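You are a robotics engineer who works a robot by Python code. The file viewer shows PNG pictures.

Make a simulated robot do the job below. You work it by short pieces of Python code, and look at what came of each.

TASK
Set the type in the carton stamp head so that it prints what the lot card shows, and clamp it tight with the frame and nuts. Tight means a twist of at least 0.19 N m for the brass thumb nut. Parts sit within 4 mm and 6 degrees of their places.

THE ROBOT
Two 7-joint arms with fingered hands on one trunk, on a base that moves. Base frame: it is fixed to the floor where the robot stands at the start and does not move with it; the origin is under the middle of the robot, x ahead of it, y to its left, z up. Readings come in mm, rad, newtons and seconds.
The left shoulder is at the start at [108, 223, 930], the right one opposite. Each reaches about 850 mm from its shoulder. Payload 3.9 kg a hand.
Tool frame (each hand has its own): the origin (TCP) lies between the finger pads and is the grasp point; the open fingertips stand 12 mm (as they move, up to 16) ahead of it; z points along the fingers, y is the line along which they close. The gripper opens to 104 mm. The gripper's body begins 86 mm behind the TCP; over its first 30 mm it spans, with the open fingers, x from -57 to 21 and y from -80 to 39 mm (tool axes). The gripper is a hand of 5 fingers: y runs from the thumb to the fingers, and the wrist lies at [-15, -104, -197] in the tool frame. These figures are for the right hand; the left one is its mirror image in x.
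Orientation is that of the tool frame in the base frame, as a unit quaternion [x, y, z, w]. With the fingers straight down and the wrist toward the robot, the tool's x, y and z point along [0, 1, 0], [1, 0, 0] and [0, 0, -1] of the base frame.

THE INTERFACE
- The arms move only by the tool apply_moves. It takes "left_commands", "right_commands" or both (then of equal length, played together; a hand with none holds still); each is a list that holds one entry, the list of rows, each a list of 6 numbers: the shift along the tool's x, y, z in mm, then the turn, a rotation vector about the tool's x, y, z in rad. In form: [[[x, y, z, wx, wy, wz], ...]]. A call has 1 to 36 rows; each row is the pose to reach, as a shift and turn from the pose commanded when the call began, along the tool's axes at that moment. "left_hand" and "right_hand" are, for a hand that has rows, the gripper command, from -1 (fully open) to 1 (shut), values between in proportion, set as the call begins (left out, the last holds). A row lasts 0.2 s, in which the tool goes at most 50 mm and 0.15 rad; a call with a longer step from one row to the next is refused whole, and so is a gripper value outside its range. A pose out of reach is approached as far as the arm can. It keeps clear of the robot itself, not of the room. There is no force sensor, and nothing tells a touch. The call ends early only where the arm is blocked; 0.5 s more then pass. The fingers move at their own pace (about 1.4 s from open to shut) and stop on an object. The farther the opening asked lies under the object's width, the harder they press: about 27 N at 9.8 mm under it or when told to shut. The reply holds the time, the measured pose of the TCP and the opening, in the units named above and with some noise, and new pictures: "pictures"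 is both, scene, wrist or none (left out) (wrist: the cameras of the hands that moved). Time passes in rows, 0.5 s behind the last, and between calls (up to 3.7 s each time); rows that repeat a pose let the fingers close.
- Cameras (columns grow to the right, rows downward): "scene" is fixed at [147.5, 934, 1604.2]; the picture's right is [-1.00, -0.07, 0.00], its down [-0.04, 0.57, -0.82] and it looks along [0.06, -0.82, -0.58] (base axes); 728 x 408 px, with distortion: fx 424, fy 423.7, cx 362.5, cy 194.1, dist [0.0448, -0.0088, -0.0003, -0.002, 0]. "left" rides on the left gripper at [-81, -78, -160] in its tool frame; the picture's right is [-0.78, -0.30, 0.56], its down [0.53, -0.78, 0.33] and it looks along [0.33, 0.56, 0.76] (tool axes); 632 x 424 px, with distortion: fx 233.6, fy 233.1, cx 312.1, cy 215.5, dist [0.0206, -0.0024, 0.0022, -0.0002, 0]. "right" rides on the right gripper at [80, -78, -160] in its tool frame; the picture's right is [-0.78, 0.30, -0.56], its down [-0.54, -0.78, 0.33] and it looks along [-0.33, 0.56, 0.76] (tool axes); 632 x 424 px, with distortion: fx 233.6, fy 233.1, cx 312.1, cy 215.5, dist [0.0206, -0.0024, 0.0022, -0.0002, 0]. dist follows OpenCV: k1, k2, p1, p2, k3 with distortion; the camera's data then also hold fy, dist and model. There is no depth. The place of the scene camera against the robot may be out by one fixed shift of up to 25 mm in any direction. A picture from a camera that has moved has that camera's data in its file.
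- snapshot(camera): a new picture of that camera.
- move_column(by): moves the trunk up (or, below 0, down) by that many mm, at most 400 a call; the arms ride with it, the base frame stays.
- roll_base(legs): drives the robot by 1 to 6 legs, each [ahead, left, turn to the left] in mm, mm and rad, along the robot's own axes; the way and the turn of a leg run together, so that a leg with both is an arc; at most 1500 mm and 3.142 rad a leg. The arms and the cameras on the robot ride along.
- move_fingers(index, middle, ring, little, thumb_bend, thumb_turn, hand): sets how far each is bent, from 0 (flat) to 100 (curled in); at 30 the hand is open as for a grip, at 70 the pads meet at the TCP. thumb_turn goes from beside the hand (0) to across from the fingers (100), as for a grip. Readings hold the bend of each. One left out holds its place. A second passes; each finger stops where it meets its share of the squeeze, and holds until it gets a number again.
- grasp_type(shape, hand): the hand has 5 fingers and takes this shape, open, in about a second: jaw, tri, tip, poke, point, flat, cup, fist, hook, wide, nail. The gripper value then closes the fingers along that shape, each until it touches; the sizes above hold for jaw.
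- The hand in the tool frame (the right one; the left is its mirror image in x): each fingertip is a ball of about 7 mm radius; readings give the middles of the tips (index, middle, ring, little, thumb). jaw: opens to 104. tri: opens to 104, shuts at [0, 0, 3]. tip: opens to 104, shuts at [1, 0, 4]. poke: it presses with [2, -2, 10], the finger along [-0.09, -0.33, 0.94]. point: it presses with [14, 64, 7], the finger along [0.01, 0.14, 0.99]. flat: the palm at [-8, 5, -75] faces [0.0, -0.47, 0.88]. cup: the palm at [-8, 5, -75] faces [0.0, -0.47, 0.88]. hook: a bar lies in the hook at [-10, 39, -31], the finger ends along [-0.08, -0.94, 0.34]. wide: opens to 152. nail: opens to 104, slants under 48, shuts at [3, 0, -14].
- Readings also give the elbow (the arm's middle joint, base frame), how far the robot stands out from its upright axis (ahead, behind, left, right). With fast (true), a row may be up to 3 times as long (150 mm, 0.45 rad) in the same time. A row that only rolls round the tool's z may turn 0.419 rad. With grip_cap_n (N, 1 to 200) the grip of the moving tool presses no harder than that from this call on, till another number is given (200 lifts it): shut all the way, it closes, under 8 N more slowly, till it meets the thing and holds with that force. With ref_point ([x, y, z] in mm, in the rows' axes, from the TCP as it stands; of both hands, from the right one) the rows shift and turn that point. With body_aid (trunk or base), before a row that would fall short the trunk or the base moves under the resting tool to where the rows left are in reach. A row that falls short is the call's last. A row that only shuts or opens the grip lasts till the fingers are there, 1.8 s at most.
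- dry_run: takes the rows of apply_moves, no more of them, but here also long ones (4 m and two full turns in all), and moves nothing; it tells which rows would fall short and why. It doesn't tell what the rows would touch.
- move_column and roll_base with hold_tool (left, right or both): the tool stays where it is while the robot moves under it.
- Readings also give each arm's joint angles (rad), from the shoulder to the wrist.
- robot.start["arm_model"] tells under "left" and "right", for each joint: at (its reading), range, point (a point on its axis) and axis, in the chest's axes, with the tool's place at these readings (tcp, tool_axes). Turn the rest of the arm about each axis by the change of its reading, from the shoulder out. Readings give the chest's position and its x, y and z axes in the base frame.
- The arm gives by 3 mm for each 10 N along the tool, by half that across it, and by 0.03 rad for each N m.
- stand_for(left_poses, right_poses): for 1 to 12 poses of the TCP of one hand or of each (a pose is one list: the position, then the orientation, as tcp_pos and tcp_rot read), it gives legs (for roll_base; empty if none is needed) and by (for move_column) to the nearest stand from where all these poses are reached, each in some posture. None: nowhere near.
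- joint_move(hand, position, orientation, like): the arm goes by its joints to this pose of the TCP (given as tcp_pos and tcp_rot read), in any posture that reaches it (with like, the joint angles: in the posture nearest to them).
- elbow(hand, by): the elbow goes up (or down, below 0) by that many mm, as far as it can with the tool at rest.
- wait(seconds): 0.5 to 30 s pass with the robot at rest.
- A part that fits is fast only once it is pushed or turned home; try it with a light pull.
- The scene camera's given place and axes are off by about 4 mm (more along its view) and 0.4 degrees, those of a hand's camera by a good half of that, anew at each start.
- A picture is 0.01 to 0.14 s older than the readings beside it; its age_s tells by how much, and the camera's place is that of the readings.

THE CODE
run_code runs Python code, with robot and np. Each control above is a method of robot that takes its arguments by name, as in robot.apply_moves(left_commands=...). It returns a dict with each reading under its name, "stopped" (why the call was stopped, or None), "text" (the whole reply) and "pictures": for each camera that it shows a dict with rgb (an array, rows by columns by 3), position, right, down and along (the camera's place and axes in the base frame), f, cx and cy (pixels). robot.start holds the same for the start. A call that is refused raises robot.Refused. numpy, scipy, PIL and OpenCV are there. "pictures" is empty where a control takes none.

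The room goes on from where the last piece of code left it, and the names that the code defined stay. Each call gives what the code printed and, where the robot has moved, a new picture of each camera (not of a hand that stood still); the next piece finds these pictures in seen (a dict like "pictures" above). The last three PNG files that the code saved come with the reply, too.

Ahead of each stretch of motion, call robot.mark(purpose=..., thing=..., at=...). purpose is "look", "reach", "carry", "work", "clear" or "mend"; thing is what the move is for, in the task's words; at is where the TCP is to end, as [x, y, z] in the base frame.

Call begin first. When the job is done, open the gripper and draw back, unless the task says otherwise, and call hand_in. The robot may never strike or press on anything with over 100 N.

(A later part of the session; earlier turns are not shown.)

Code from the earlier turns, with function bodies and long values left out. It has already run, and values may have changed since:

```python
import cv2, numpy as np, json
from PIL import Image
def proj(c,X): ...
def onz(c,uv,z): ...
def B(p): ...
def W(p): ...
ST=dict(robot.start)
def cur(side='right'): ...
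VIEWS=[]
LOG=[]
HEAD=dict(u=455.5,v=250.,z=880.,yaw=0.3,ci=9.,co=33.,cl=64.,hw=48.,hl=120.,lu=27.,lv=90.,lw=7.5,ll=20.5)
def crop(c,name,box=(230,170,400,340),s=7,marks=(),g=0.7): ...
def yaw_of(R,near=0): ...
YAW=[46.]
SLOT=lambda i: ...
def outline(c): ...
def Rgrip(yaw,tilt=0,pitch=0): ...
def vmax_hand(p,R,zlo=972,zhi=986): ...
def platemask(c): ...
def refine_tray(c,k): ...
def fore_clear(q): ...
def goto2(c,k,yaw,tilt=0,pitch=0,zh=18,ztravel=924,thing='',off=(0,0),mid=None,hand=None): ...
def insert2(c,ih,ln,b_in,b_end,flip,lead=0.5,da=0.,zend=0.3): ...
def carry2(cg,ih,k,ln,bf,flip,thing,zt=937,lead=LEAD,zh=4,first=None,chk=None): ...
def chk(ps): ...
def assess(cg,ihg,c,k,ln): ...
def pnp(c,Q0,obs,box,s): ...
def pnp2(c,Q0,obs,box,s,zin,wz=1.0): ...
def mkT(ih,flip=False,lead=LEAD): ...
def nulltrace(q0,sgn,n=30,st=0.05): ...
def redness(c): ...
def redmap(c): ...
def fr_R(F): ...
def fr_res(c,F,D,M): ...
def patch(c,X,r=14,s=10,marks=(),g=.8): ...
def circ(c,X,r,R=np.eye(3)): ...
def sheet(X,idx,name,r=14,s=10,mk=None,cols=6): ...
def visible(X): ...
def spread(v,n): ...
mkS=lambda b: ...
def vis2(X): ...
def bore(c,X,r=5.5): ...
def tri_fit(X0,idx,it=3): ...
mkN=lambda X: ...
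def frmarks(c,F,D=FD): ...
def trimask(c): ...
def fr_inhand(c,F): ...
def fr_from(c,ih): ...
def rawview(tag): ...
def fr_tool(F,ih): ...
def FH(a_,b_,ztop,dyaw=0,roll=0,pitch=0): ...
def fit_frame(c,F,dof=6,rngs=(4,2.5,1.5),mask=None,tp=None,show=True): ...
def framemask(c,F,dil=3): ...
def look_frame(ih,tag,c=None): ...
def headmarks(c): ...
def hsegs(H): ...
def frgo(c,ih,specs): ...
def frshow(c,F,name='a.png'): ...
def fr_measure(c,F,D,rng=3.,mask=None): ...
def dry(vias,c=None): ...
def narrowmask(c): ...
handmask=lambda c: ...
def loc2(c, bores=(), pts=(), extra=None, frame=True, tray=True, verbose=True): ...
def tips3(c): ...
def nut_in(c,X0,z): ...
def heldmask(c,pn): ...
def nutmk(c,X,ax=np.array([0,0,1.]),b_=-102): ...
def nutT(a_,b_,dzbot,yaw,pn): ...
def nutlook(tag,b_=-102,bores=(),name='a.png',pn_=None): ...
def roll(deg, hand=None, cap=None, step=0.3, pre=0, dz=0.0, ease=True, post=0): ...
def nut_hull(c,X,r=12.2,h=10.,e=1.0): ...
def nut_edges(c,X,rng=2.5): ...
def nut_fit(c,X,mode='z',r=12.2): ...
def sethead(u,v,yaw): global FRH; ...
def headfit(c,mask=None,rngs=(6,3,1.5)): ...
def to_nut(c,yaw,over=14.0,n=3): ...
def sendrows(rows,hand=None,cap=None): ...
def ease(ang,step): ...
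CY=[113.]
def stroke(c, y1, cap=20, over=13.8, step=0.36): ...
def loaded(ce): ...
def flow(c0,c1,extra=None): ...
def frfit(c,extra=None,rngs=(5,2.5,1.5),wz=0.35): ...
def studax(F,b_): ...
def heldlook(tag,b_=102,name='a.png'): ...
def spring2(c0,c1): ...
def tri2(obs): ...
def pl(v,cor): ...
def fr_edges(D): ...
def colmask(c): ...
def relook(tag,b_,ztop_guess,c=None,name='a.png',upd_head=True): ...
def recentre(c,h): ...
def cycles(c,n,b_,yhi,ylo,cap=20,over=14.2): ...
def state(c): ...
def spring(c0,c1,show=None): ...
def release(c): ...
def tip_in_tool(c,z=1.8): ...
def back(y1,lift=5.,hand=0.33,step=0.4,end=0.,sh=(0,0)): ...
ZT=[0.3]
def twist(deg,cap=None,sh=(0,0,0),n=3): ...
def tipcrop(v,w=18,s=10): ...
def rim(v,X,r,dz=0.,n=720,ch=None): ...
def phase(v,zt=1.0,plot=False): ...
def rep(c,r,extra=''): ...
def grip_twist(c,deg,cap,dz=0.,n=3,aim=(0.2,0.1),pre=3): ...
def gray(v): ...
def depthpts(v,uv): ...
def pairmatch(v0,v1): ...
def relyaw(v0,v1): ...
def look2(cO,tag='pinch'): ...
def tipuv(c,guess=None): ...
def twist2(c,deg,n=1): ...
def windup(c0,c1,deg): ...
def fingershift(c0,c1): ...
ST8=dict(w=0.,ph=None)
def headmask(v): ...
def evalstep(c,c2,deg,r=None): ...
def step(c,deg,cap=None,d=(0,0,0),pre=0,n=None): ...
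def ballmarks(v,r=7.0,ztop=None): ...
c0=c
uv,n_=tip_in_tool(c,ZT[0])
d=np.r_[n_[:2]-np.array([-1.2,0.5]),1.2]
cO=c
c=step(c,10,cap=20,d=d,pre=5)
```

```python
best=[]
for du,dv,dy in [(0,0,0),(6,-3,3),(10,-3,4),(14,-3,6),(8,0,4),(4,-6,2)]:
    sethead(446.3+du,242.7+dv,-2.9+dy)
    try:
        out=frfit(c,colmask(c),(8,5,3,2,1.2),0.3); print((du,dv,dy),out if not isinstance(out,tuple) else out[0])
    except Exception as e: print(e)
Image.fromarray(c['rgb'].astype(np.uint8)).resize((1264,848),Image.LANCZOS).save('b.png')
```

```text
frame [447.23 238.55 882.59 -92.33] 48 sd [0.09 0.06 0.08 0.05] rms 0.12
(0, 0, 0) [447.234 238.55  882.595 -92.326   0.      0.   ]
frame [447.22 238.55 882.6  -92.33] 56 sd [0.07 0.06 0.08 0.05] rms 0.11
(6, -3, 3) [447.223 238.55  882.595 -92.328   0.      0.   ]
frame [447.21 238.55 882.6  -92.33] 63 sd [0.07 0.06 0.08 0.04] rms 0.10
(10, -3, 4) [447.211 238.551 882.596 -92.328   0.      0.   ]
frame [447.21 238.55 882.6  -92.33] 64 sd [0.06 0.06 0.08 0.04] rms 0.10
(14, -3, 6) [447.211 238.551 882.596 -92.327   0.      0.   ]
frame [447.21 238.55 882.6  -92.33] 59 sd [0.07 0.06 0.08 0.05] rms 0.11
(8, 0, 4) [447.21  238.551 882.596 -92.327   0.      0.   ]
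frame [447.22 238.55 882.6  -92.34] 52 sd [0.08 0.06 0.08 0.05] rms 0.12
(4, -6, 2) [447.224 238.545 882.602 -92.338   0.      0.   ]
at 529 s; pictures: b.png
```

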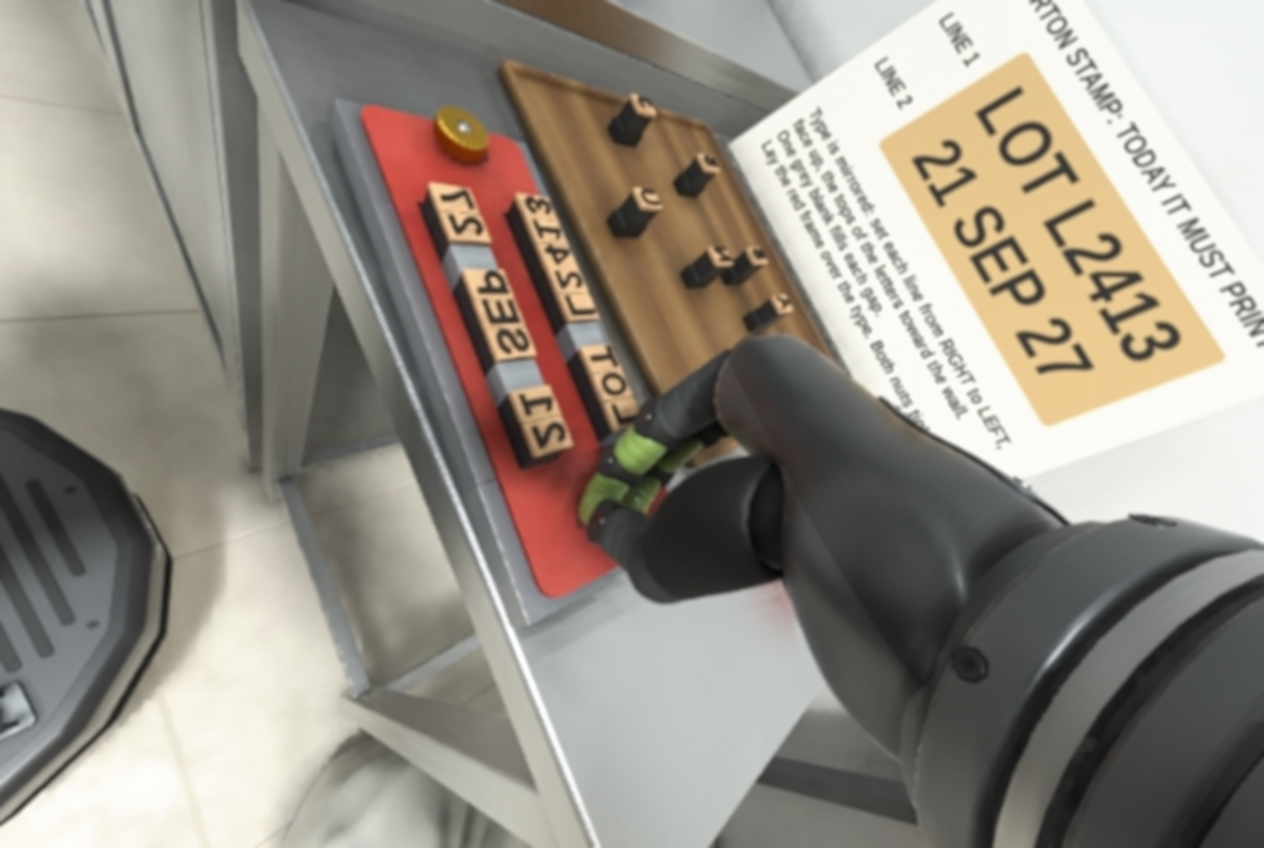

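```python
sethead(447.21+.2,238.55+.2,-2.33)
F,M=frfit(c,colmask(c),(2,1.2),0.05); ax=studax(F,-102); n_=c['tR'].T@(ax-c['tp']); print('stud base in tool',n_.round(2),'tool over frame',c['tp'][2]-F[2])
for T in c['tips'][[0,1,4]]:
    X=c['tp']+c['tR']@T; print(T,'dist %.1f'%np.hypot(*(X-ax)[:2]),'height %.1f'%(X[2]-F[2]))
print(ST['right_bend'],ST['right_finger_gap'])
for i in range(134,146): print(i,VIEWS[i]['tag'],B(VIEWS[i]['tcp']).round(1))
X2=studax(F,102)
uv=proj(c,X2+[0,0,6]).ravel(); print(uv)
box=(int(uv[0])-24,int(uv[1])-24,int(uv[0])+24,int(uv[1])+24)
Image.fromarray(np.hstack([crop(c,None,box=box,s=14,g=.7,marks=m_) for m_ in ([],[circ(c,X2+[0,0,h],12) for h in (0,10)])])).save('a.png')
```

```text
frame [447.24 238.55 882.6  -92.33] 50 sd [0.08 0.06 0.08 0.05] rms 0.12
stud base in tool [-8.5  -1.96 13.92] tool over frame 14.00528606040848
[6.9 3.1 1.8] dist 16.1 height 12.3
[-7.5 11.2  5.2] dist 12.9 height 9.1
[ 7.2 -2.9 -0.8] dist 15.7 height 14.7
[71.0, 67.0, 100.0, 100.0, 68.0, 99.0] 6.5
134 frame over [460.8 249.  909.6]
135 frame low [461.7 248.2 902. ]
136 frame in [461.6 246.9 897.4]
137 frame in [461.1 246.5 895.8]
138 frame in [462.5 246.3 892.6]
139 frame rel [462.1 247.1 890.2]
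140 hover N1 [453.   79.6 897.7]
141 at N1 [453.4  80.  872.4]
142 grip N1 [453.2  80.5 871.9]
143 over stud R [461.2 145.9 910. ]
144 on stud R [462.  146.  904.4]
145 on stud R [458.9 145.5 900.6]
[228.937  67.411]
at 529 s; pictures: a.png
```

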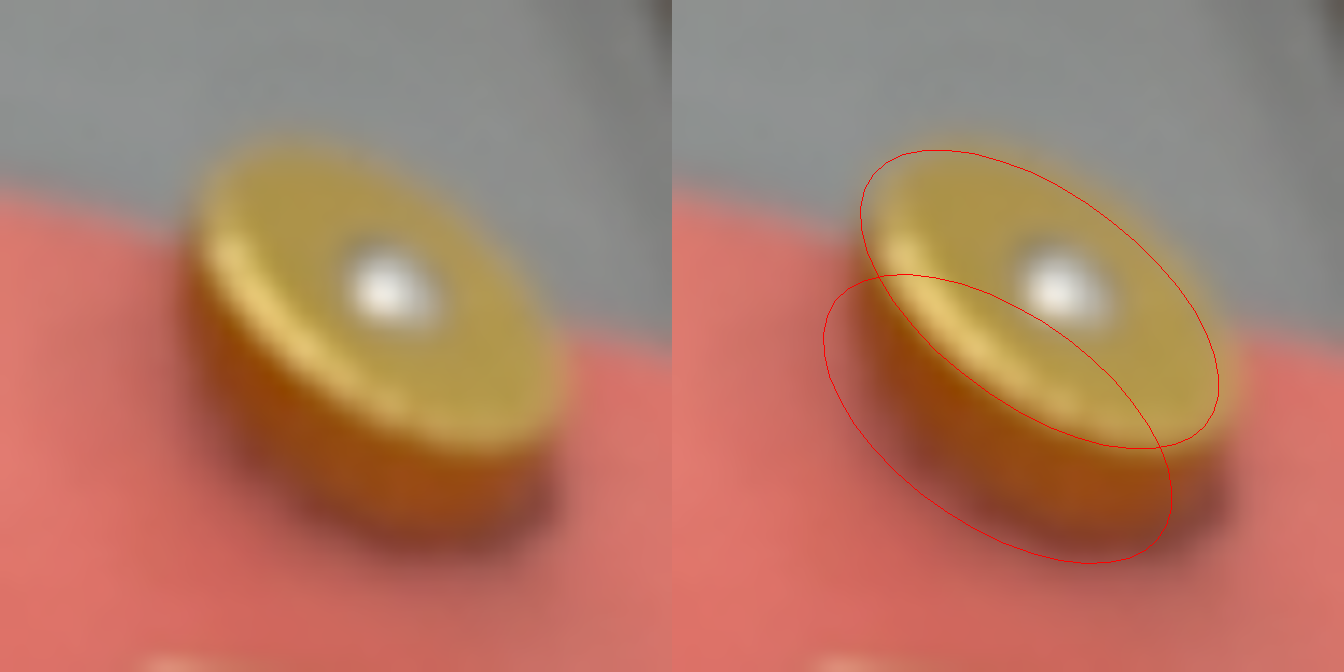

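```python
o=relyaw(cO,c); print(o)
dcmd=B(cO['tR']@d); print('cmd',dcmd.round(2),'sprung',(o[3]-dcmd).round(2),'in tool',(c['tR'].T@W(o[3]-dcmd)).round(2))
print(B(cO['tp']),B(c['tp']),B(cO['tcp']),B(c['tcp']))
```

```text
(np.float64(-9.873244764062711), np.float64(0.07277825411990652), 252, array([-0.846,  3.413,  0.75 ]))
cmd [-0.58 -0.01 -1.21] sprung [-0.26  3.42  1.96] in tool [ 2.79  2.07 -1.89]
[440.37  140.895 894.862] [438.991 144.248 896.605] [441.19  142.721 896.   ] [439.742 143.617 897.   ]
at 529 s; pictures: none, as the robot has not moved
```

```python
robot.mark(purpose='mend',thing='brass thumb nut',at=[float(x) for x in ax+[0,0,14]])
axv=c['tR'].T@np.array([0,0,1.]); ang=np.radians(40)
rows=[np.r_[0,0,-1.5,0,0,0],np.r_[0,0,-3,0,0,0],np.r_[-0.5,0,-4,0,0,0]]
for s,zz in zip([.12,.31,.52,.73,.9,1.],[5,5.5,5.5,5,3.5,2.2]):
    k=min(1,s*1.6); rows.append(np.r_[-5.7*k,-0.2*k,-zz,axv*ang*s])
r=sendrows(rows,0.33); CY[0]=80; YAW[0]=80
c=rawview('recentred'); F,M=frfit(c,colmask(c),(3,2,1.2),0.05); ax=studax(F,-102); print('over frame',c['tp'][2]-F[2],'stud base in tool',(c['tR'].T@(ax-c['tp'])).round(2),c['tips'][[0,1,4]].tolist(),r['stopped'])
ZT[0]=c['tp'][2]-F[2]-12.4; print(tip_in_tool(c,ZT[0]),phase(c,ZT[0]+.7))
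crop(c,'a.png',box=(255,195,355,295),s=9,g=.6)
```

```text
frame [448.55 239.49 881.24 -92.27] 51 sd [0.1  0.1  0.13 0.06] rms 0.18
over frame 14.904287943903114 stud base in tool [ 0.11  0.48 14.93] [[8.9, 25.6, 4.3], [-9.4, 23.5, 3.0], [0.6, -26.5, 3.6]] None
(array([305.53, 256.14]), array([ 0.28, -0.08,  2.5 ])) (np.float64(0.4199335010890795), np.float64(10.453794897720329), np.float64(3.6324213493375277))
at 531 s; pictures: scene, right, a.png
```

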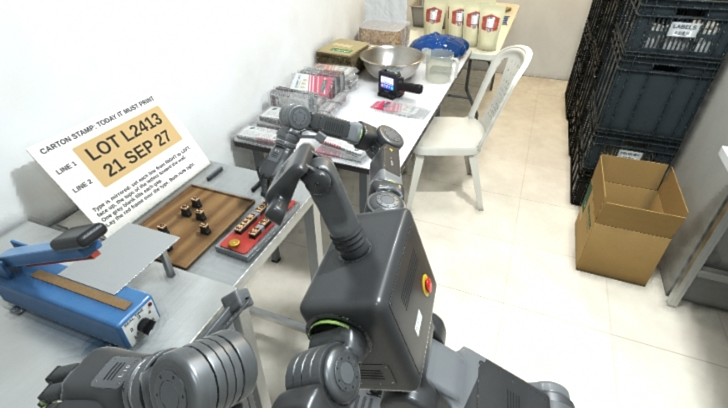

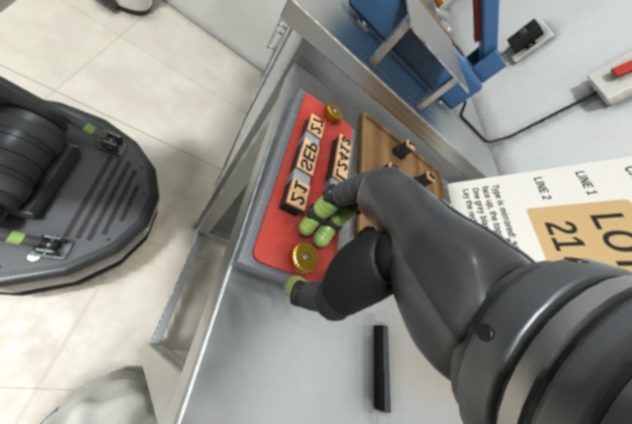

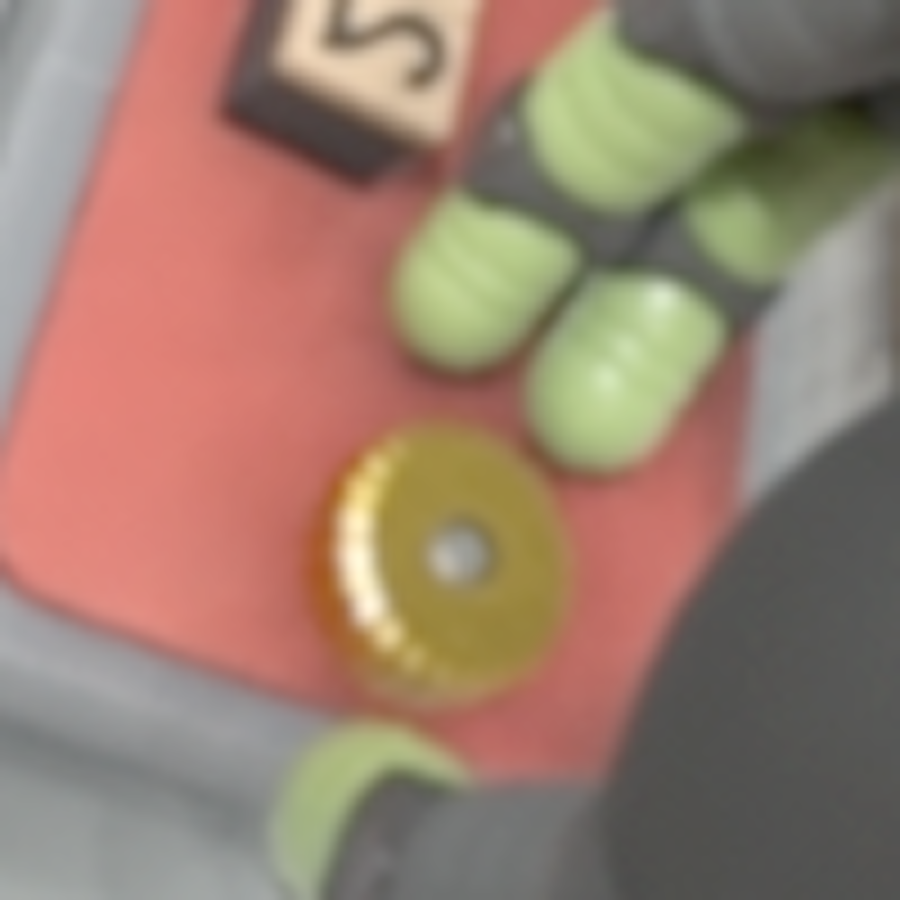

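```python
def gval(gap): return 1-2*gap/104
def stepg(c,deg,gap=None,cap=None,d=(0,0,0),pre=0,n=None):
    d=np.array(d,float); n=n or max(1,int(np.ceil(deg/8.4))); ax_=c['tR'].T@np.array([0,0,-1.])
    rows=[np.r_[d,0,0,0]]*pre+([np.r_[d,ax_*np.radians(deg)*s] for s in np.arange(1,n+1)/n] if deg else [])
    r=sendrows(rows,gval(gap) if gap is not None else None,cap); CY[0]-=deg; YAW[0]=CY[0]; ZT[0]-=d[2]
    c2=evalstep(c,rawview('twist'),deg); T=c2['tips']; print('   span %.1f gap'%((T[0,1]+T[1,1])/2-T[4,1]),r['right_finger_gap'],r['right_bend']); return c2
sethead(F[0]+.2,F[1]+.2,F[3]+90)
robot.mark(purpose='work',thing='brass thumb nut',at=[float(x) for x in ax+[0,0,13.5]])
ST8['w']=0; cO=c
c=stepg(c,20,gap=11,cap=20,d=(0.2,-0.4,1.4),pre=4)
```

```text
t 532.9 yaw 60 B [444.3 137.1 894.8] tips [[9.0, 11.1, 3.5], [-9.5, 9.5, 2.7], [-0.7, -13.9, 1.9]] nut [ 1. -0.] dist [13.7 14.2 14. ] | knurl 4.1 amp 3.7 slip 8.6 (stuck: 5.0) | wind +0.06 sum +0.06 lag -0.06 
   span 24.2 gap 11.3 [68.0, 69.0, 100.0, 100.0, 64.0, 100.0]
at 533 s; pictures: scene, right, a.png
```

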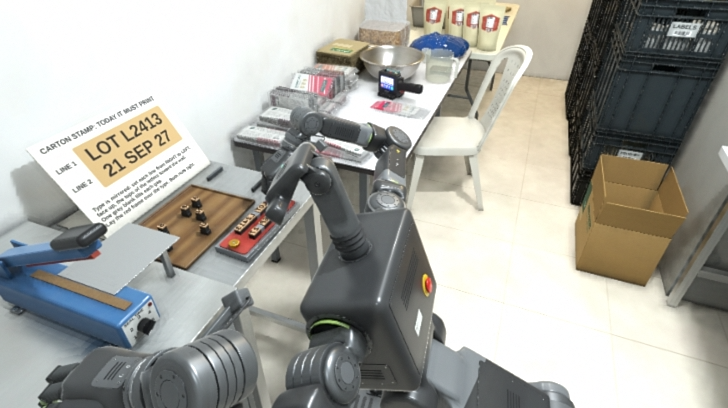

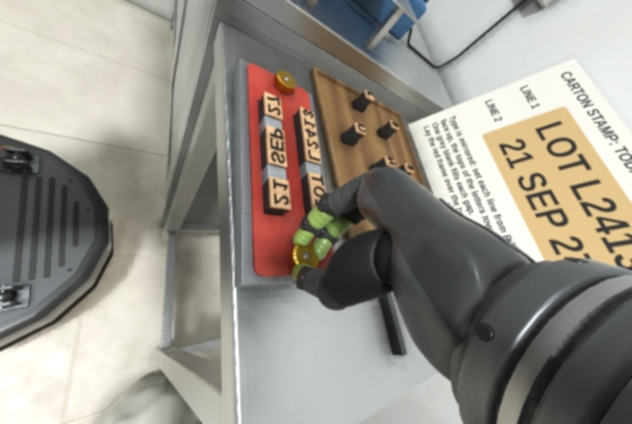

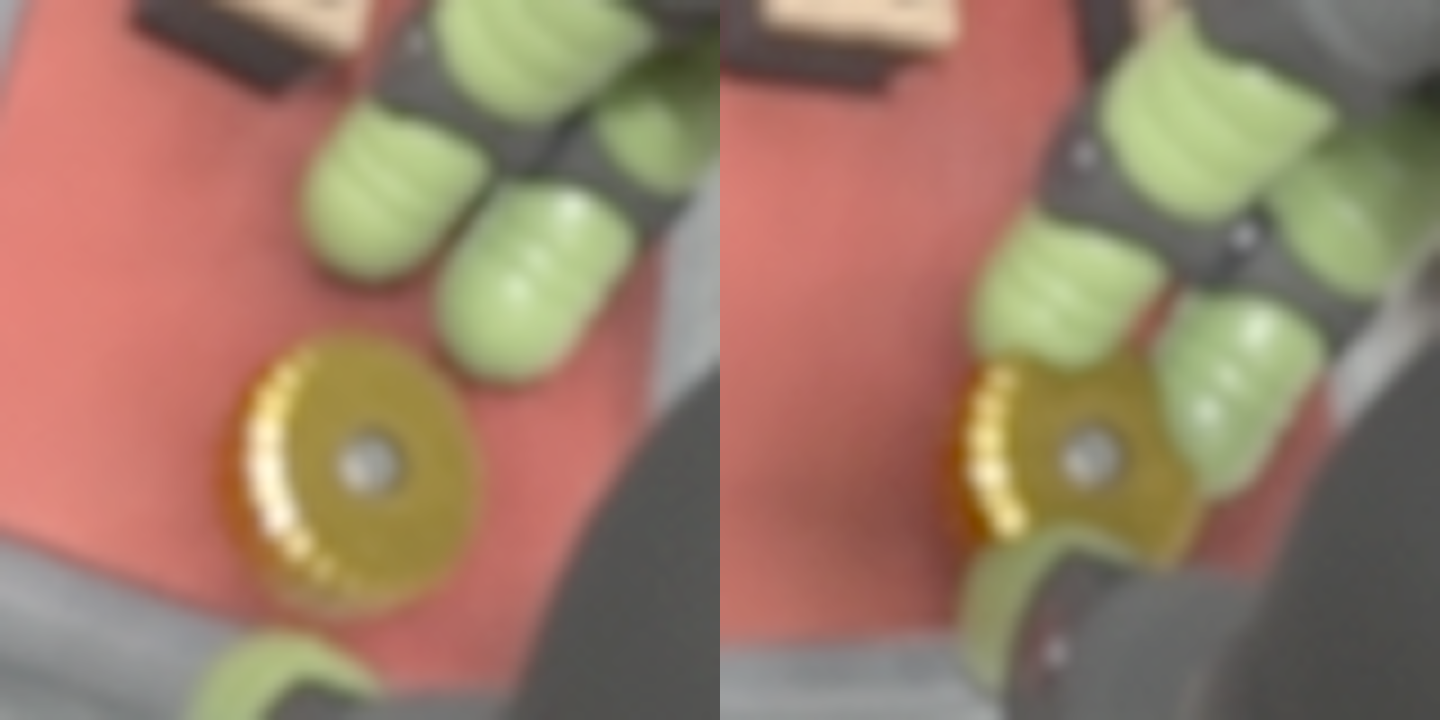

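```python
dat=[]
for L in LOG:
    r=L['r']; T=np.array(r['right_fingertips']); 
    dat.append((r['time_s'],r['right_shape'],r['right_finger_gap'],round((T[0,1]+T[1,1])/2-T[4,1],1),round(T[0,1]-T[4,1],1),r['right_bend']))
print(len(dat))
for x in dat[::3][:40]: print(x)
print('...')
for x in dat[-32:]: print(x)
print(robot.start['text'][:3000])
```

```text
np.float64(49.0), [58.0, 93.0, 95.0, 96.0, 55.0, 100.0])
(18.4, 'tip', 15.8, np.float64(19.4), np.float64(28.0), [63.0, 97.0, 99.0, 100.0, 65.0, 100.0])
(23.5, 'tip', 16.5, np.float64(19.4), np.float64(27.5), [64.0, 100.0, 100.0, 100.0, 65.0, 100.0])
(28.4, 'tip', 26.9, np.float64(27.9), np.float64(40.1), [60.0, 93.0, 95.0, 96.0, 60.0, 100.0])
(37.9, 'tip', 15.6, np.float64(19.5), np.float64(27.9), [65.0, 100.0, 100.0, 100.0, 65.0, 100.0])
(47.4, 'tip', 26.8, np.float64(27.6), np.float64(39.5), [60.0, 93.0, 95.0, 96.0, 60.0, 100.0])
(53.6, 'tip', 14.6, np.float64(20.4), np.float64(27.2), [65.0, 100.0, 100.0, 100.0, 64.0, 100.0])
(59.7, 'tip', 25.7, np.float64(29.0), np.float64(41.0), [59.0, 93.0, 95.0, 96.0, 60.0, 100.0])
(66.2, 'tip', 12.6, np.float64(20.0), np.float64(26.9), [65.0, 100.0, 100.0, 100.0, 64.0, 100.0])
(71.3, 'tip', 24.2, np.float64(29.4), np.float64(41.5), [59.0, 93.0, 95.0, 96.0, 60.0, 100.0])
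(77.2, 'tip', 11.6, np.float64(19.8), np.float64(27.3), [65.0, 100.0, 100.0, 100.0, 64.0, 100.0])
(83.6, 'tip', 24.5, np.float64(29.7), np.float64(41.6), [59.0, 93.0, 95.0, 96.0, 60.0, 100.0])
(90.7, 'tip', 13.1, np.float64(20.8), np.float64(28.7), [65.0, 100.0, 100.0, 100.0, 64.0, 100.0])
(96.3, 'tip', 23.7, np.float64(28.3), np.float64(40.3), [59.0, 94.0, 95.0, 96.0, 60.0, 100.0])
(105.6, 'tip', 12.8, np.float64(21.4), np.float64(29.4), [64.0, 100.0, 100.0, 100.0, 64.0, 100.0])
(112.4, 'tip', 19.5, np.float64(25.8), np.float64(36.7), [60.0, 93.0, 95.0, 96.0, 62.0, 100.0])
(119.0, 'tip', 11.4, np.float64(19.3), np.float64(27.4), [64.0, 100.0, 100.0, 100.0, 65.0, 100.0])
(124.4, 'tip', 24.4, np.float64(28.6), np.float64(40.5), [59.0, 93.0, 95.0, 96.0, 61.0, 100.0])
(130.6, 'tip', 13.9, np.float64(20.5), np.float64(29.0), [64.0, 100.0, 100.0, 100.0, 65.0, 100.0])
(136.5, 'tip', 25.7, np.float64(28.4), np.float64(39.8), [59.0, 93.0, 95.0, 96.0, 60.0, 100.0])
(145.6, 'tip', 11.7, np.float64(20.6), np.float64(28.5), [64.0, 100.0, 100.0, 100.0, 66.0, 100.0])
(152.3, 'tip', 23.0, np.float64(27.4), np.float64(39.3), [61.0, 93.0, 95.0, 96.0, 62.0, 100.0])
(159.2, 'tip', 14.3, np.float64(20.4), np.float64(28.8), [65.0, 100.0, 100.0, 100.0, 65.0, 100.0])
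(164.5, 'tip', 25.3, np.float64(27.7), np.float64(39.6), [60.0, 93.0, 95.0, 96.0, 61.0, 100.0])
(174.7, 'tip', 12.0, np.float64(18.8), np.float64(27.5), [64.0, 100.0, 100.0, 100.0, 65.0, 100.0])
(184.3, 'tip', 23.3, np.float64(28.9), np.float64(40.9), [59.0, 93.0, 95.0, 96.0, 61.0, 100.0])
(190.0, 'tip', 13.2, np.float64(19.8), np.float64(27.1), [65.0, 100.0, 100.0, 100.0, 64.0, 100.0])
(198.1, 'tip', 23.9, np.float64(28.2), np.float64(40.0), [59.0, 93.0, 95.0, 96.0, 60.0, 100.0])
(205.7, 'tip', 12.6, np.float64(20.5), np.float64(28.3), [65.0, 100.0, 100.0, 100.0, 64.0, 100.0])
(209.4, 'tip', 25.7, np.float64(29.4), np.float64(41.7), [59.0, 95.0, 96.0, 97.0, 60.0, 100.0])
(215.0, 'tip', 15.3, np.float64(19.6), np.float64(28.5), [65.0, 96.0, 99.0, 100.0, 65.0, 100.0])
(220.9, 'tip', 13.8, np.float64(20.1), np.float64(28.9), [64.0, 100.0, 100.0, 100.0, 66.0, 100.0])
(224.2, 'tip', 14.9, np.float64(18.1), np.float64(26.9), [64.0, 100.0, 100.0, 100.0, 65.0, 100.0])
(230.2, 'tip', 23.0, np.float64(26.8), np.float64(38.5), [61.0, 93.0, 95.0, 96.0, 61.0, 100.0])
(236.9, 'tip', 13.6, np.float64(20.0), np.float64(27.9), [65.0, 100.0, 100.0, 100.0, 64.0, 100.0])
(240.5, 'tip', 22.0, np.float64(25.2), np.float64(36.0), [61.0, 95.0, 97.0, 98.0, 61.0, 100.0])
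(247.4, 'tip', 14.5, np.float64(21.2), np.float64(29.3), [64.0, 100.0, 100.0, 100.0, 64.0, 100.0])
(258.0, 'tip', 12.9, np.float64(20.0), np.float64(27.3), [66.0, 100.0, 100.0, 100.0, 65.0, 100.0])
(261.5, 'tip', 11.7, np.float64(20.1), np.float64(28.3), [65.0, 97.0, 99.0, 99.0, 66.0, 100.0])
(269.0, 'tip', 21.1, np.float64(25.9), np.float64(37.6), [60.0, 93.0, 95.0, 96.0, 62.0, 100.0])
...
(308.7, 'tri', 36.5, np.float64(50.1), np.float64(50.9), [56.0, 58.0, 95.0, 96.0, 55.0, 100.0])
(310.3, 'tri', 18.8, np.float64(31.7), np.float64(32.1), [65.0, 65.0, 98.0, 99.0, 61.0, 100.0])
(312.1, 'tri', 17.7, np.float64(31.2), np.float64(31.9), [65.0, 65.0, 100.0, 100.0, 62.0, 100.0])
(313.0, 'tri', 17.7, np.float64(31.2), np.float64(31.9), [65.0, 65.0, 100.0, 100.0, 62.0, 100.0])
(313.7, 'tri', 17.5, np.float64(31.2), np.float64(31.9), [65.0, 65.0, 100.0, 100.0, 62.0, 100.0])
(314.4, 'tri', 17.5, np.float64(31.2), np.float64(31.9), [65.0, 65.0, 100.0, 100.0, 62.0, 100.0])
(331.4, 'tri', 34.3, np.float64(49.7), np.float64(49.4), [56.0, 57.0, 95.0, 96.0, 56.0, 100.0])
(336.6, 'tri', 95.2, np.float64(119.2), np.float64(119.4), [31.0, 30.0, 95.0, 96.0, 34.0, 97.0])
(342.2, 'tri', 95.2, np.float64(119.2), np.float64(119.4), [31.0, 30.0, 95.0, 96.0, 34.0, 97.0])
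(345.9, 'tri', 87.0, np.float64(106.5), np.float64(106.3), [35.0, 35.0, 97.0, 98.0, 40.0, 98.0])
(347.6, 'tri', 87.4, np.float64(106.4), np.float64(106.2), [35.0, 35.0, 100.0, 100.0, 41.0, 97.0])
(349.3, 'tri', 101.2, np.float64(116.9), np.float64(116.4), [31.0, 30.0, 95.0, 96.0, 30.0, 97.0])
(350.4, 'tri', 101.2, np.float64(116.9), np.float64(116.4), [31.0, 30.0, 95.0, 96.0, 30.0, 97.0])
(354.6, 'tri', 34.6, np.float64(48.2), np.float64(48.3), [57.0, 57.0, 95.0, 96.0, 56.0, 100.0])
(355.6, 'tri', 34.6, np.float64(48.2), np.float64(48.3), [57.0, 57.0, 95.0, 96.0, 56.0, 100.0])
(390.3, 'tri', 35.9, np.float64(50.7), np.float64(50.4), [57.0, 56.0, 95.0, 96.0, 56.0, 100.0])
(392.1, 'tri', 35.9, np.float64(50.7), np.float64(50.4), [57.0, 56.0, 95.0, 96.0, 56.0, 100.0])
(397.1, 'tri', 17.3, np.float64(31.8), np.float64(31.9), [64.0, 65.0, 100.0, 100.0, 63.0, 100.0])
(398.2, 'tri', 17.3, np.float64(30.2), np.float64(30.7), [64.0, 65.0, 100.0, 100.0, 62.0, 100.0])
(399.0, 'tri', 16.8, np.float64(30.2), np.float64(30.7), [64.0, 65.0, 100.0, 100.0, 62.0, 100.0])
(399.9, 'tri', 17.5, np.float64(30.8), np.float64(31.3), [64.0, 65.0, 100.0, 100.0, 62.0, 100.0])
(449.7, 'tri', 0.0, np.float64(-4.1), np.float64(-6.0), [72.0, 72.0, 99.0, 100.0, 77.0, 100.0])
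(452.9, 'tri', 35.2, np.float64(50.8), np.float64(51.0), [56.0, 56.0, 95.0, 96.0, 56.0, 100.0])
(454.1, 'tri', 35.2, np.float64(50.8), np.float64(51.0), [56.0, 56.0, 95.0, 96.0, 56.0, 100.0])
(456.7, 'tri', 13.5, np.float64(30.7), np.float64(31.4), [64.0, 66.0, 100.0, 100.0, 62.0, 100.0])
(491.0, 'tri', 3.4, np.float64(1.6), np.float64(8.0), [67.0, 74.0, 100.0, 100.0, 74.0, 100.0])
(494.1, 'tri', 34.8, np.float64(50.4), np.float64(50.0), [56.0, 56.0, 95.0, 96.0, 57.0, 100.0])
(495.0, 'tri', 34.8, np.float64(50.4), np.float64(50.0), [56.0, 56.0, 95.0, 96.0, 57.0, 100.0])
(507.7, 'tri', 35.7, np.float64(48.6), np.float64(47.8), [57.0, 57.0, 95.0, 96.0, 56.0, 100.0])
(515.5, 'tri', 12.6, np.float64(29.4), np.float64(29.1), [65.0, 65.0, 96.0, 97.0, 65.0, 100.0])
(519.6, 'tri', 34.5, np.float64(50.8), np.float64(50.7), [56.0, 56.0, 95.0, 96.0, 57.0, 100.0])
(520.5, 'tri', 34.5, np.float64(50.8), np.float64(50.7), [56.0, 56.0, 95.0, 96.0, 57.0, 100.0])
time_s: 0.0
left_tcp_pos: [493.3, 242.5, 1182.8]
left_tcp_rot: [0.708, 0.707, -0.001, -0.001]
left_finger_gap: 103.6
left_shape: jaw
left_bend: [30.0, 30.0, 30.0, 30.0, 30.0, 97.0]
left_fingertips: [[-6.5, 57.4, 2.6], [10.3, 58.9, 3.7], [28.0, 59.7, 0.4], [43.2, 57.3, -19.8], [0.1, -59.3, 1.6]]
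left_joint angles: [2.782, 0.653, -1.286, 1.269, 1.618, -2.012, 0.649]
left_elbow: [281.8, 409.3, 1139.8]
right_tcp_pos: [480.5, -163.6, 1129.0]
right_tcp_rot: [0.707, 0.707, -0.001, 0.0]
right_finger_gap: 103.7
right_shape: jaw
right_bend: [30.0, 30.0, 30.0, 30.0, 30.0, 97.0]
right_fingertips: [[6.3, 58.1, 2.6], [-11.0, 58.3, 3.8], [-27.4, 59.1, -0.4], [-42.4, 56.9, -18.6], [0.2, -58.2, 2.5]]
right_joint angles: [2.641, 0.599, -1.169, 1.543, 1.621, -2.012, 0.969]
right_elbow: [312.2, -392.3, 1119.3]
trunk travel left (down, up): [-75.0, 316.0]
robot x, y, heading: [-0.0, 1.9, 0.0]
stands out: [569.0, 452.0, 481.0, 470.0]
chest position: [71.3, 0.7, 942.3]
chest axes: [[0.9375, -0.0001, -0.3479], [0.0, 1.0, -0.0003], [0.3479, 0.0002, 0.9375]]
at 533 s; pictures: none, as the robot has not moved
```

```python
c=stepg(c,8)
```

```text
t 533.7 yaw 52 B [443.7 137.8 895.2] tips [[9.5, 11.2, 4.3], [-9.3, 9.8, 4.1], [-1.6, -16.0, 3.0]] nut [ 1.5 -0.6] dist [14.3 15.  15.7] | knurl 13.6 amp 3.9 slip 2.3 (stuck: 8.0) | wind +0.29 sum +0.36 lag 0.30 
   span 26.5 gap 11.3 [66.0, 68.0, 99.0, 100.0, 64.0, 100.0]
at 534 s; pictures: scene, right, a.png
```

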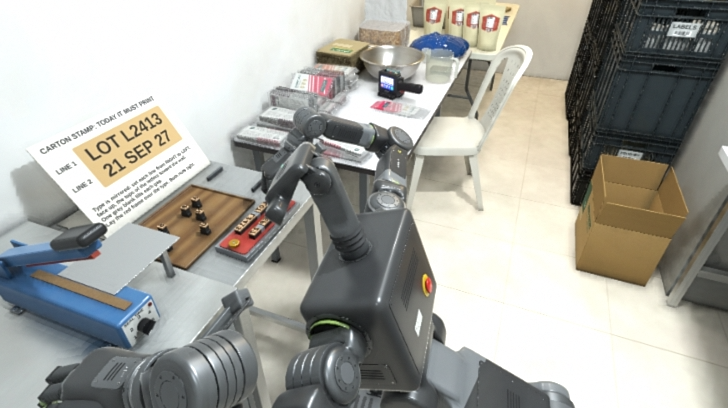

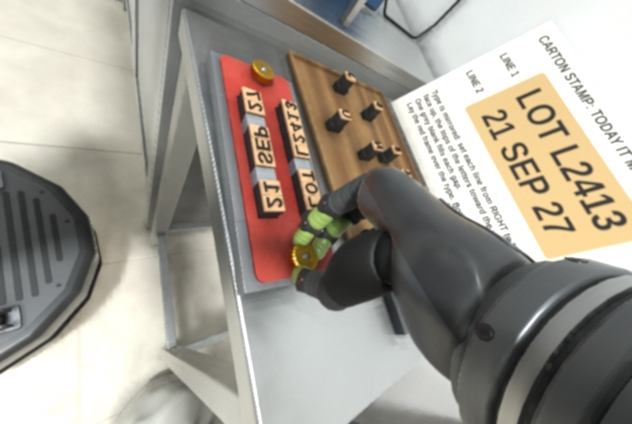

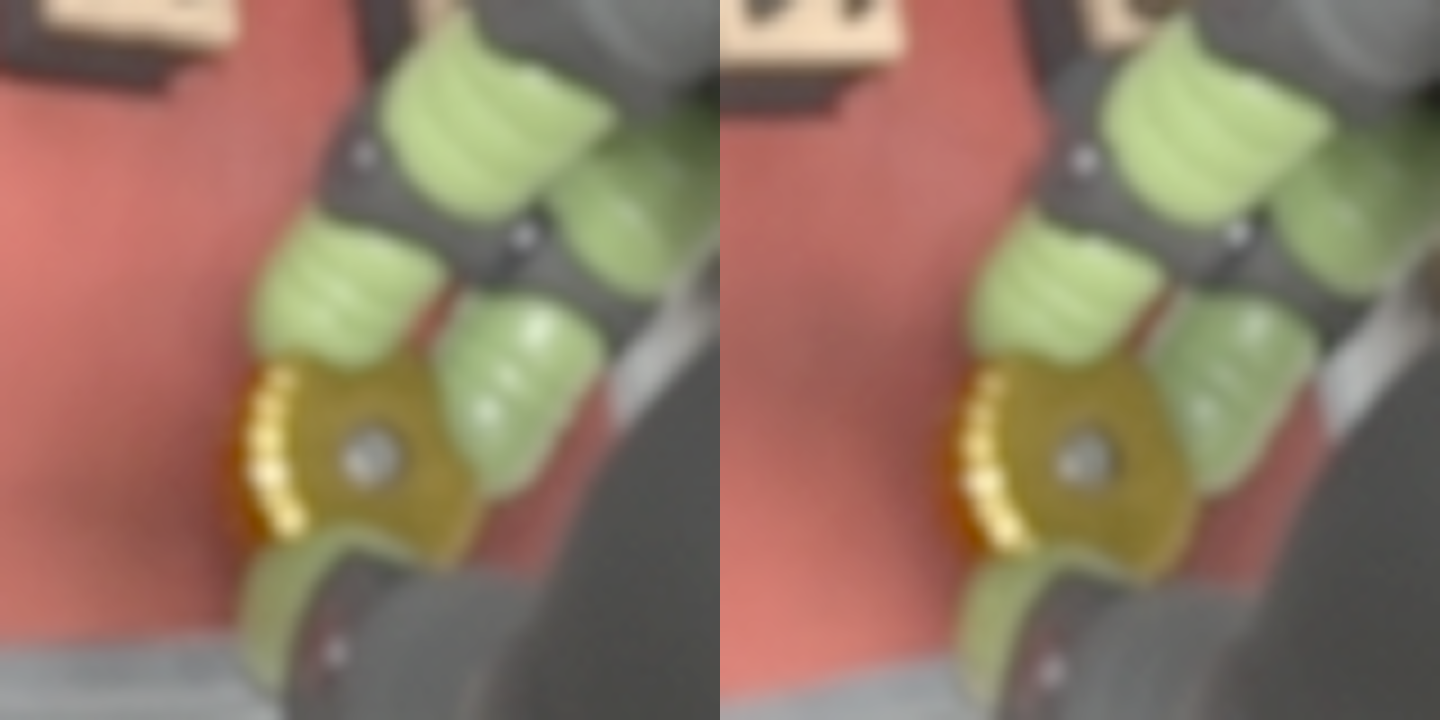

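```python
c=stepg(c,8)
```

```text
t 534.4 yaw 44 B [444.1 137.8 895.6] tips [[8.3, 11.8, 4.0], [-9.3, 9.8, 4.1], [-2.6, -16.5, 2.6]] nut [ 2.7 -1.3] dist [14.3 16.4 16.1] | knurl 1.1 amp 4.1 slip 10.3 (stuck: 8.0) | wind +0.26 sum +0.61 lag 0.24 
   span 27.3 gap 9.6 [66.0, 68.0, 96.0, 97.0, 65.0, 100.0]
at 535 s; pictures: scene, right, a.png
```

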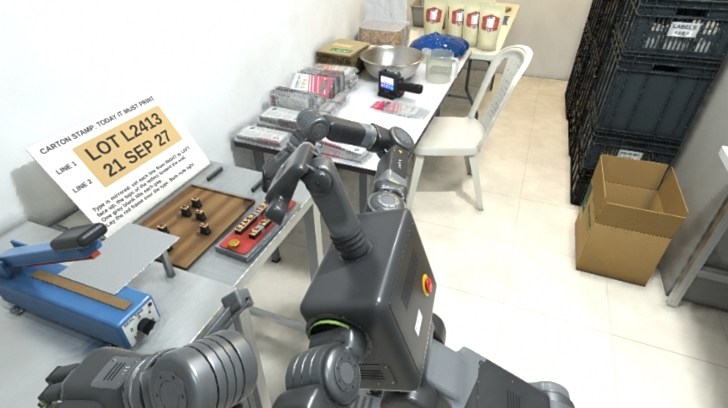

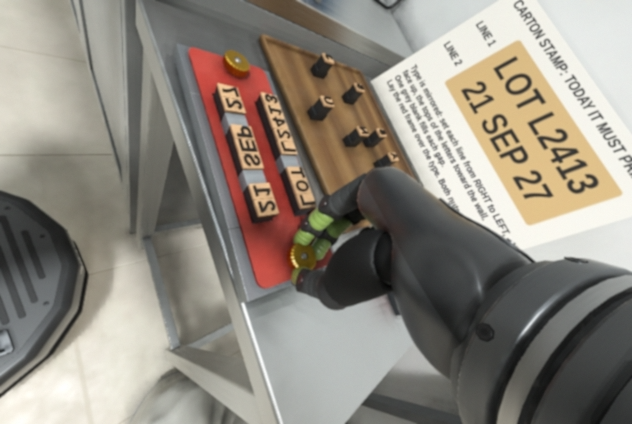

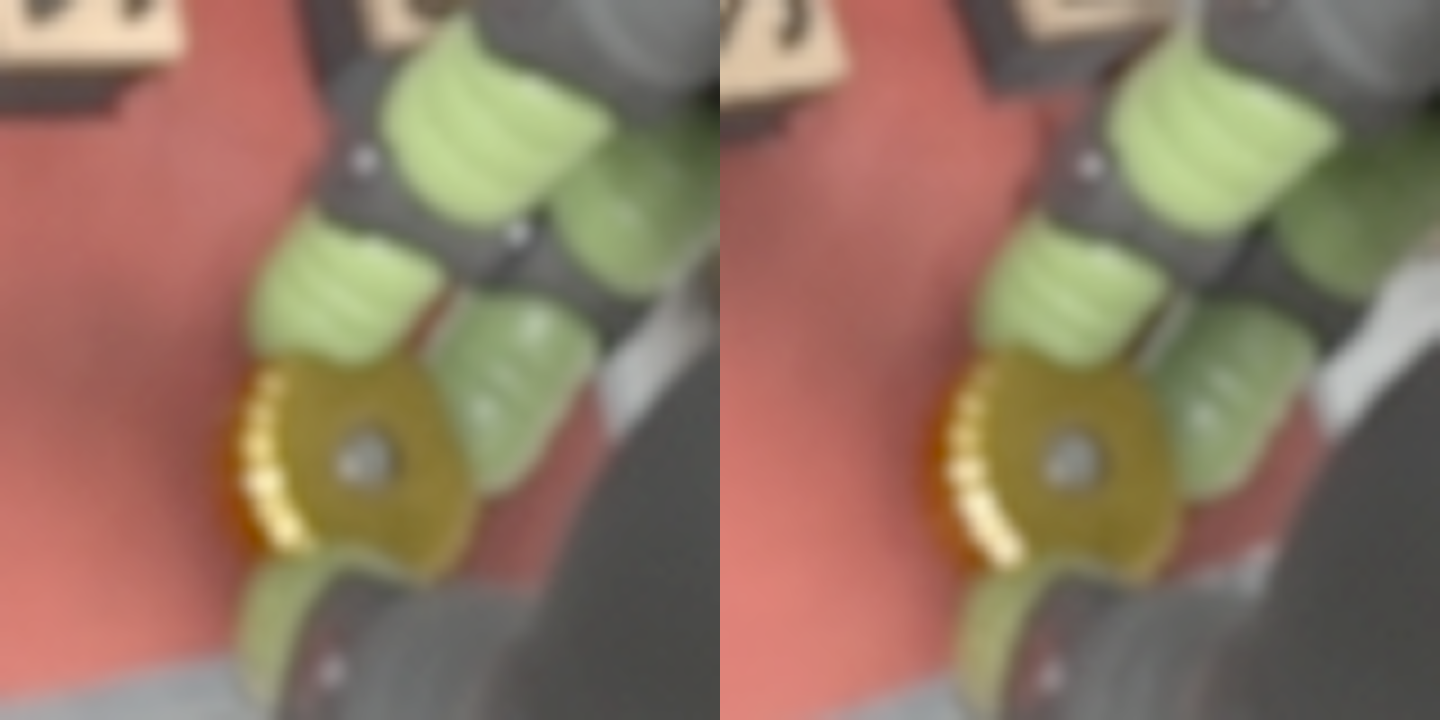

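```python
def unwrapnut(v,X,a0=100,a1=330,r0=8,r1=15):
    th=np.radians(np.arange(a0,a1,0.25)); rs=np.arange(r0,r1,0.07)
    P=np.array([[W(np.array([r*np.cos(t),r*np.sin(t),0.])) for t in th] for r in rs[[0,-1]]])
    w=np.linspace(0,1,len(rs))[:,None,None]; P=P[0][None]*(1-w)+P[1][None]*w+X+np.array([0,0,-0.9])
    uv=proj(v,P.reshape(-1,3)).reshape(len(rs),len(th),2).astype(np.float32)
    im=cv2.remap(v['rgb'].astype(np.float32),uv[...,0],uv[...,1],cv2.INTER_CUBIC); im=np.clip(im,0,255).astype(np.uint8)
    for a in range(int(np.ceil(a0/15))*15,a1,15): im[:12,int((a-a0)*4)]=(0,0,255)
    return im
ims=[]
for i in range(234,len(VIEWS)):
    v=VIEWS[i]
    if i==241: continue
    hp={**HEAD}
    if i<241: sethead(446.3,242.7,-2.9)
    Fv,M=frfit(v,colmask(v),(3,2,1.2),0.05); sethead(hp['u'],hp['v'],hp['yaw'])
    axx=studax(Fv,-102); uv=tipuv(v); X=np.array(onz(v,uv,Fv[2]+11.7)).ravel(); Xs=np.array(onz(v,uv,Fv[2]+12.4)).ravel()
    print(i,v['tag'],'yaw %.0f'%yaw_of(v['R'],60),'stud tip off axis',B(Xs-axx)[:2].round(2))
    ims.append(unwrapnut(v,np.r_[Xs[:2],Fv[2]+11.7]))
Image.fromarray(np.vstack(ims)).save('a.png')
```

```text
frame [445.05 243.21 881.82 -92.94] 55 sd [0.07 0.15 0.24 0.06] rms 0.10
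234 hover nut R yaw 110 stud tip off axis [-0.4 -0.5]
frame [446.77 243.27 881.87 -92.88] 55 sd [0.07 0.15 0.21 0.06] rms 0.06
235 at nut R yaw 110 stud tip off axis [-0.19 -0.5 ]
frame [445.98 243.31 881.82 -92.97] 54 sd [0.07 0.15 0.21 0.06] rms 0.06
236 twist yaw 110 stud tip off axis [-0.13 -0.87]
frame [444.68 242.74 881.63 -92.9 ] 69 sd [0.07 0.11 0.13 0.06] rms 0.20
237 twist yaw 90 stud tip off axis [-0.06 -0.61]
frame [445.76 244.79 882.49 -92.91] 49 sd [0.1  0.09 0.12 0.06] rms 0.20
238 twist yaw 70 stud tip off axis [-0.04 -0.75]
frame [446.1  242.46 881.07 -92.89] 45 sd [0.09 0.08 0.1  0.05] rms 0.12
239 twist yaw 50 stud tip off axis [ 0.   -0.27]
frame [446.07 242.61 881.09 -92.92] 42 sd [0.09 0.1  0.11 0.05] rms 0.13
240 released yaw 50 stud tip off axis [ 0.   -0.42]
frame [448.55 239.49 881.24 -92.27] 51 sd [0.1  0.1  0.13 0.06] rms 0.18
242 recentred yaw 80 stud tip off axis [-0.27 -0.89]
frame [446.46 239.32 881.34 -92.21] 49 sd [0.09 0.08 0.11 0.05] rms 0.16
243 twist yaw 60 stud tip off axis [-0.77 -0.86]
frame [447.34 238.99 881.78 -92.31] 45 sd [0.09 0.09 0.1  0.05] rms 0.14
244 twist yaw 52 stud tip off axis [-1.19 -0.69]
frame [446.52 240.38 881.98 -92.48] 44 sd [0.09 0.08 0.1  0.05] rms 0.13
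245 twist yaw 44 stud tip off axis [-1.52 -0.44]
at 535 s; pictures: a.png
```

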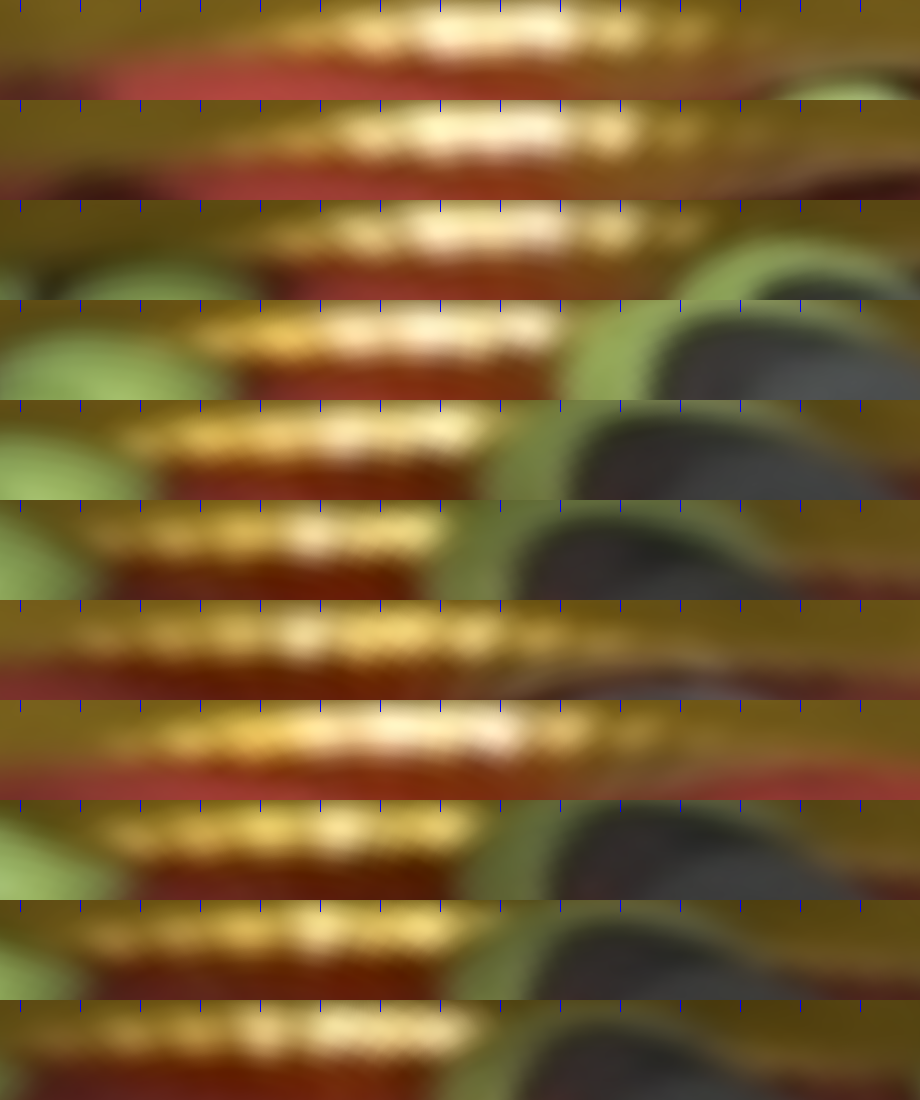

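```python
c0=c; c=release(c0); print(phase(c,ZT[0]+.7),tip_in_tool(c,ZT[0]))
F,M=frfit(c,colmask(c),(3,2,1.2),0.05); ax=studax(F,-102); print('over frame',c['tp'][2]-F[2],'stud base in tool',(c['tR'].T@(ax-c['tp'])).round(2))
def unw(v,b_):
    Fv,M=frfit(v,colmask(v),(3,2,1.2),0.05); uv=tipuv(v); Xs=np.array(onz(v,uv,Fv[2]+12.4)).ravel(); print('off axis',B(Xs-studax(Fv,b_))[:2].round(2)); return unwrapnut(v,np.r_[Xs[:2],Fv[2]+11.7])
Image.fromarray(np.vstack([ims[6],ims[7],ims[-1],unw(c,-102)])).save('a.png')
Image.fromarray(np.hstack([crop(v,None,box=(265,205,345,285),s=9,g=.6) for v in (c0,c)])).save('b.png')
```

```text
t 536.1 lag 0.24 [[8.6, 25.6, 3.3], [-7.4, 25.3, 3.2], [-0.4, -25.8, 3.7]]
n 250 near 28 turn deg (u,v,z) [-0.007  0.108  0.066] TCP shift [-0.43  0.79 -1.11] sd [0.01 0.01 0.02 0.08 0.12 0.08] mad 0.07 -> twist -0.04 N m
(np.float64(14.413947351149703), np.float64(14.991882014688791), np.float64(3.8805824495341428)) (array([305.32, 256.75]), array([ 0.97, -1.36,  1.06]))
frame [446.52 239.97 881.72 -92.45] 43 sd [0.09 0.09 0.1  0.05] rms 0.14
over frame 13.215279433758724 stud base in tool [ 0.65 -0.56 13.21]
frame [446.52 239.97 881.72 -92.45] 43 sd [0.09 0.09 0.1  0.05] rms 0.14
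off axis [-1.27 -0.7 ]
at 536 s; pictures: scene, right, a.png, b.png
```

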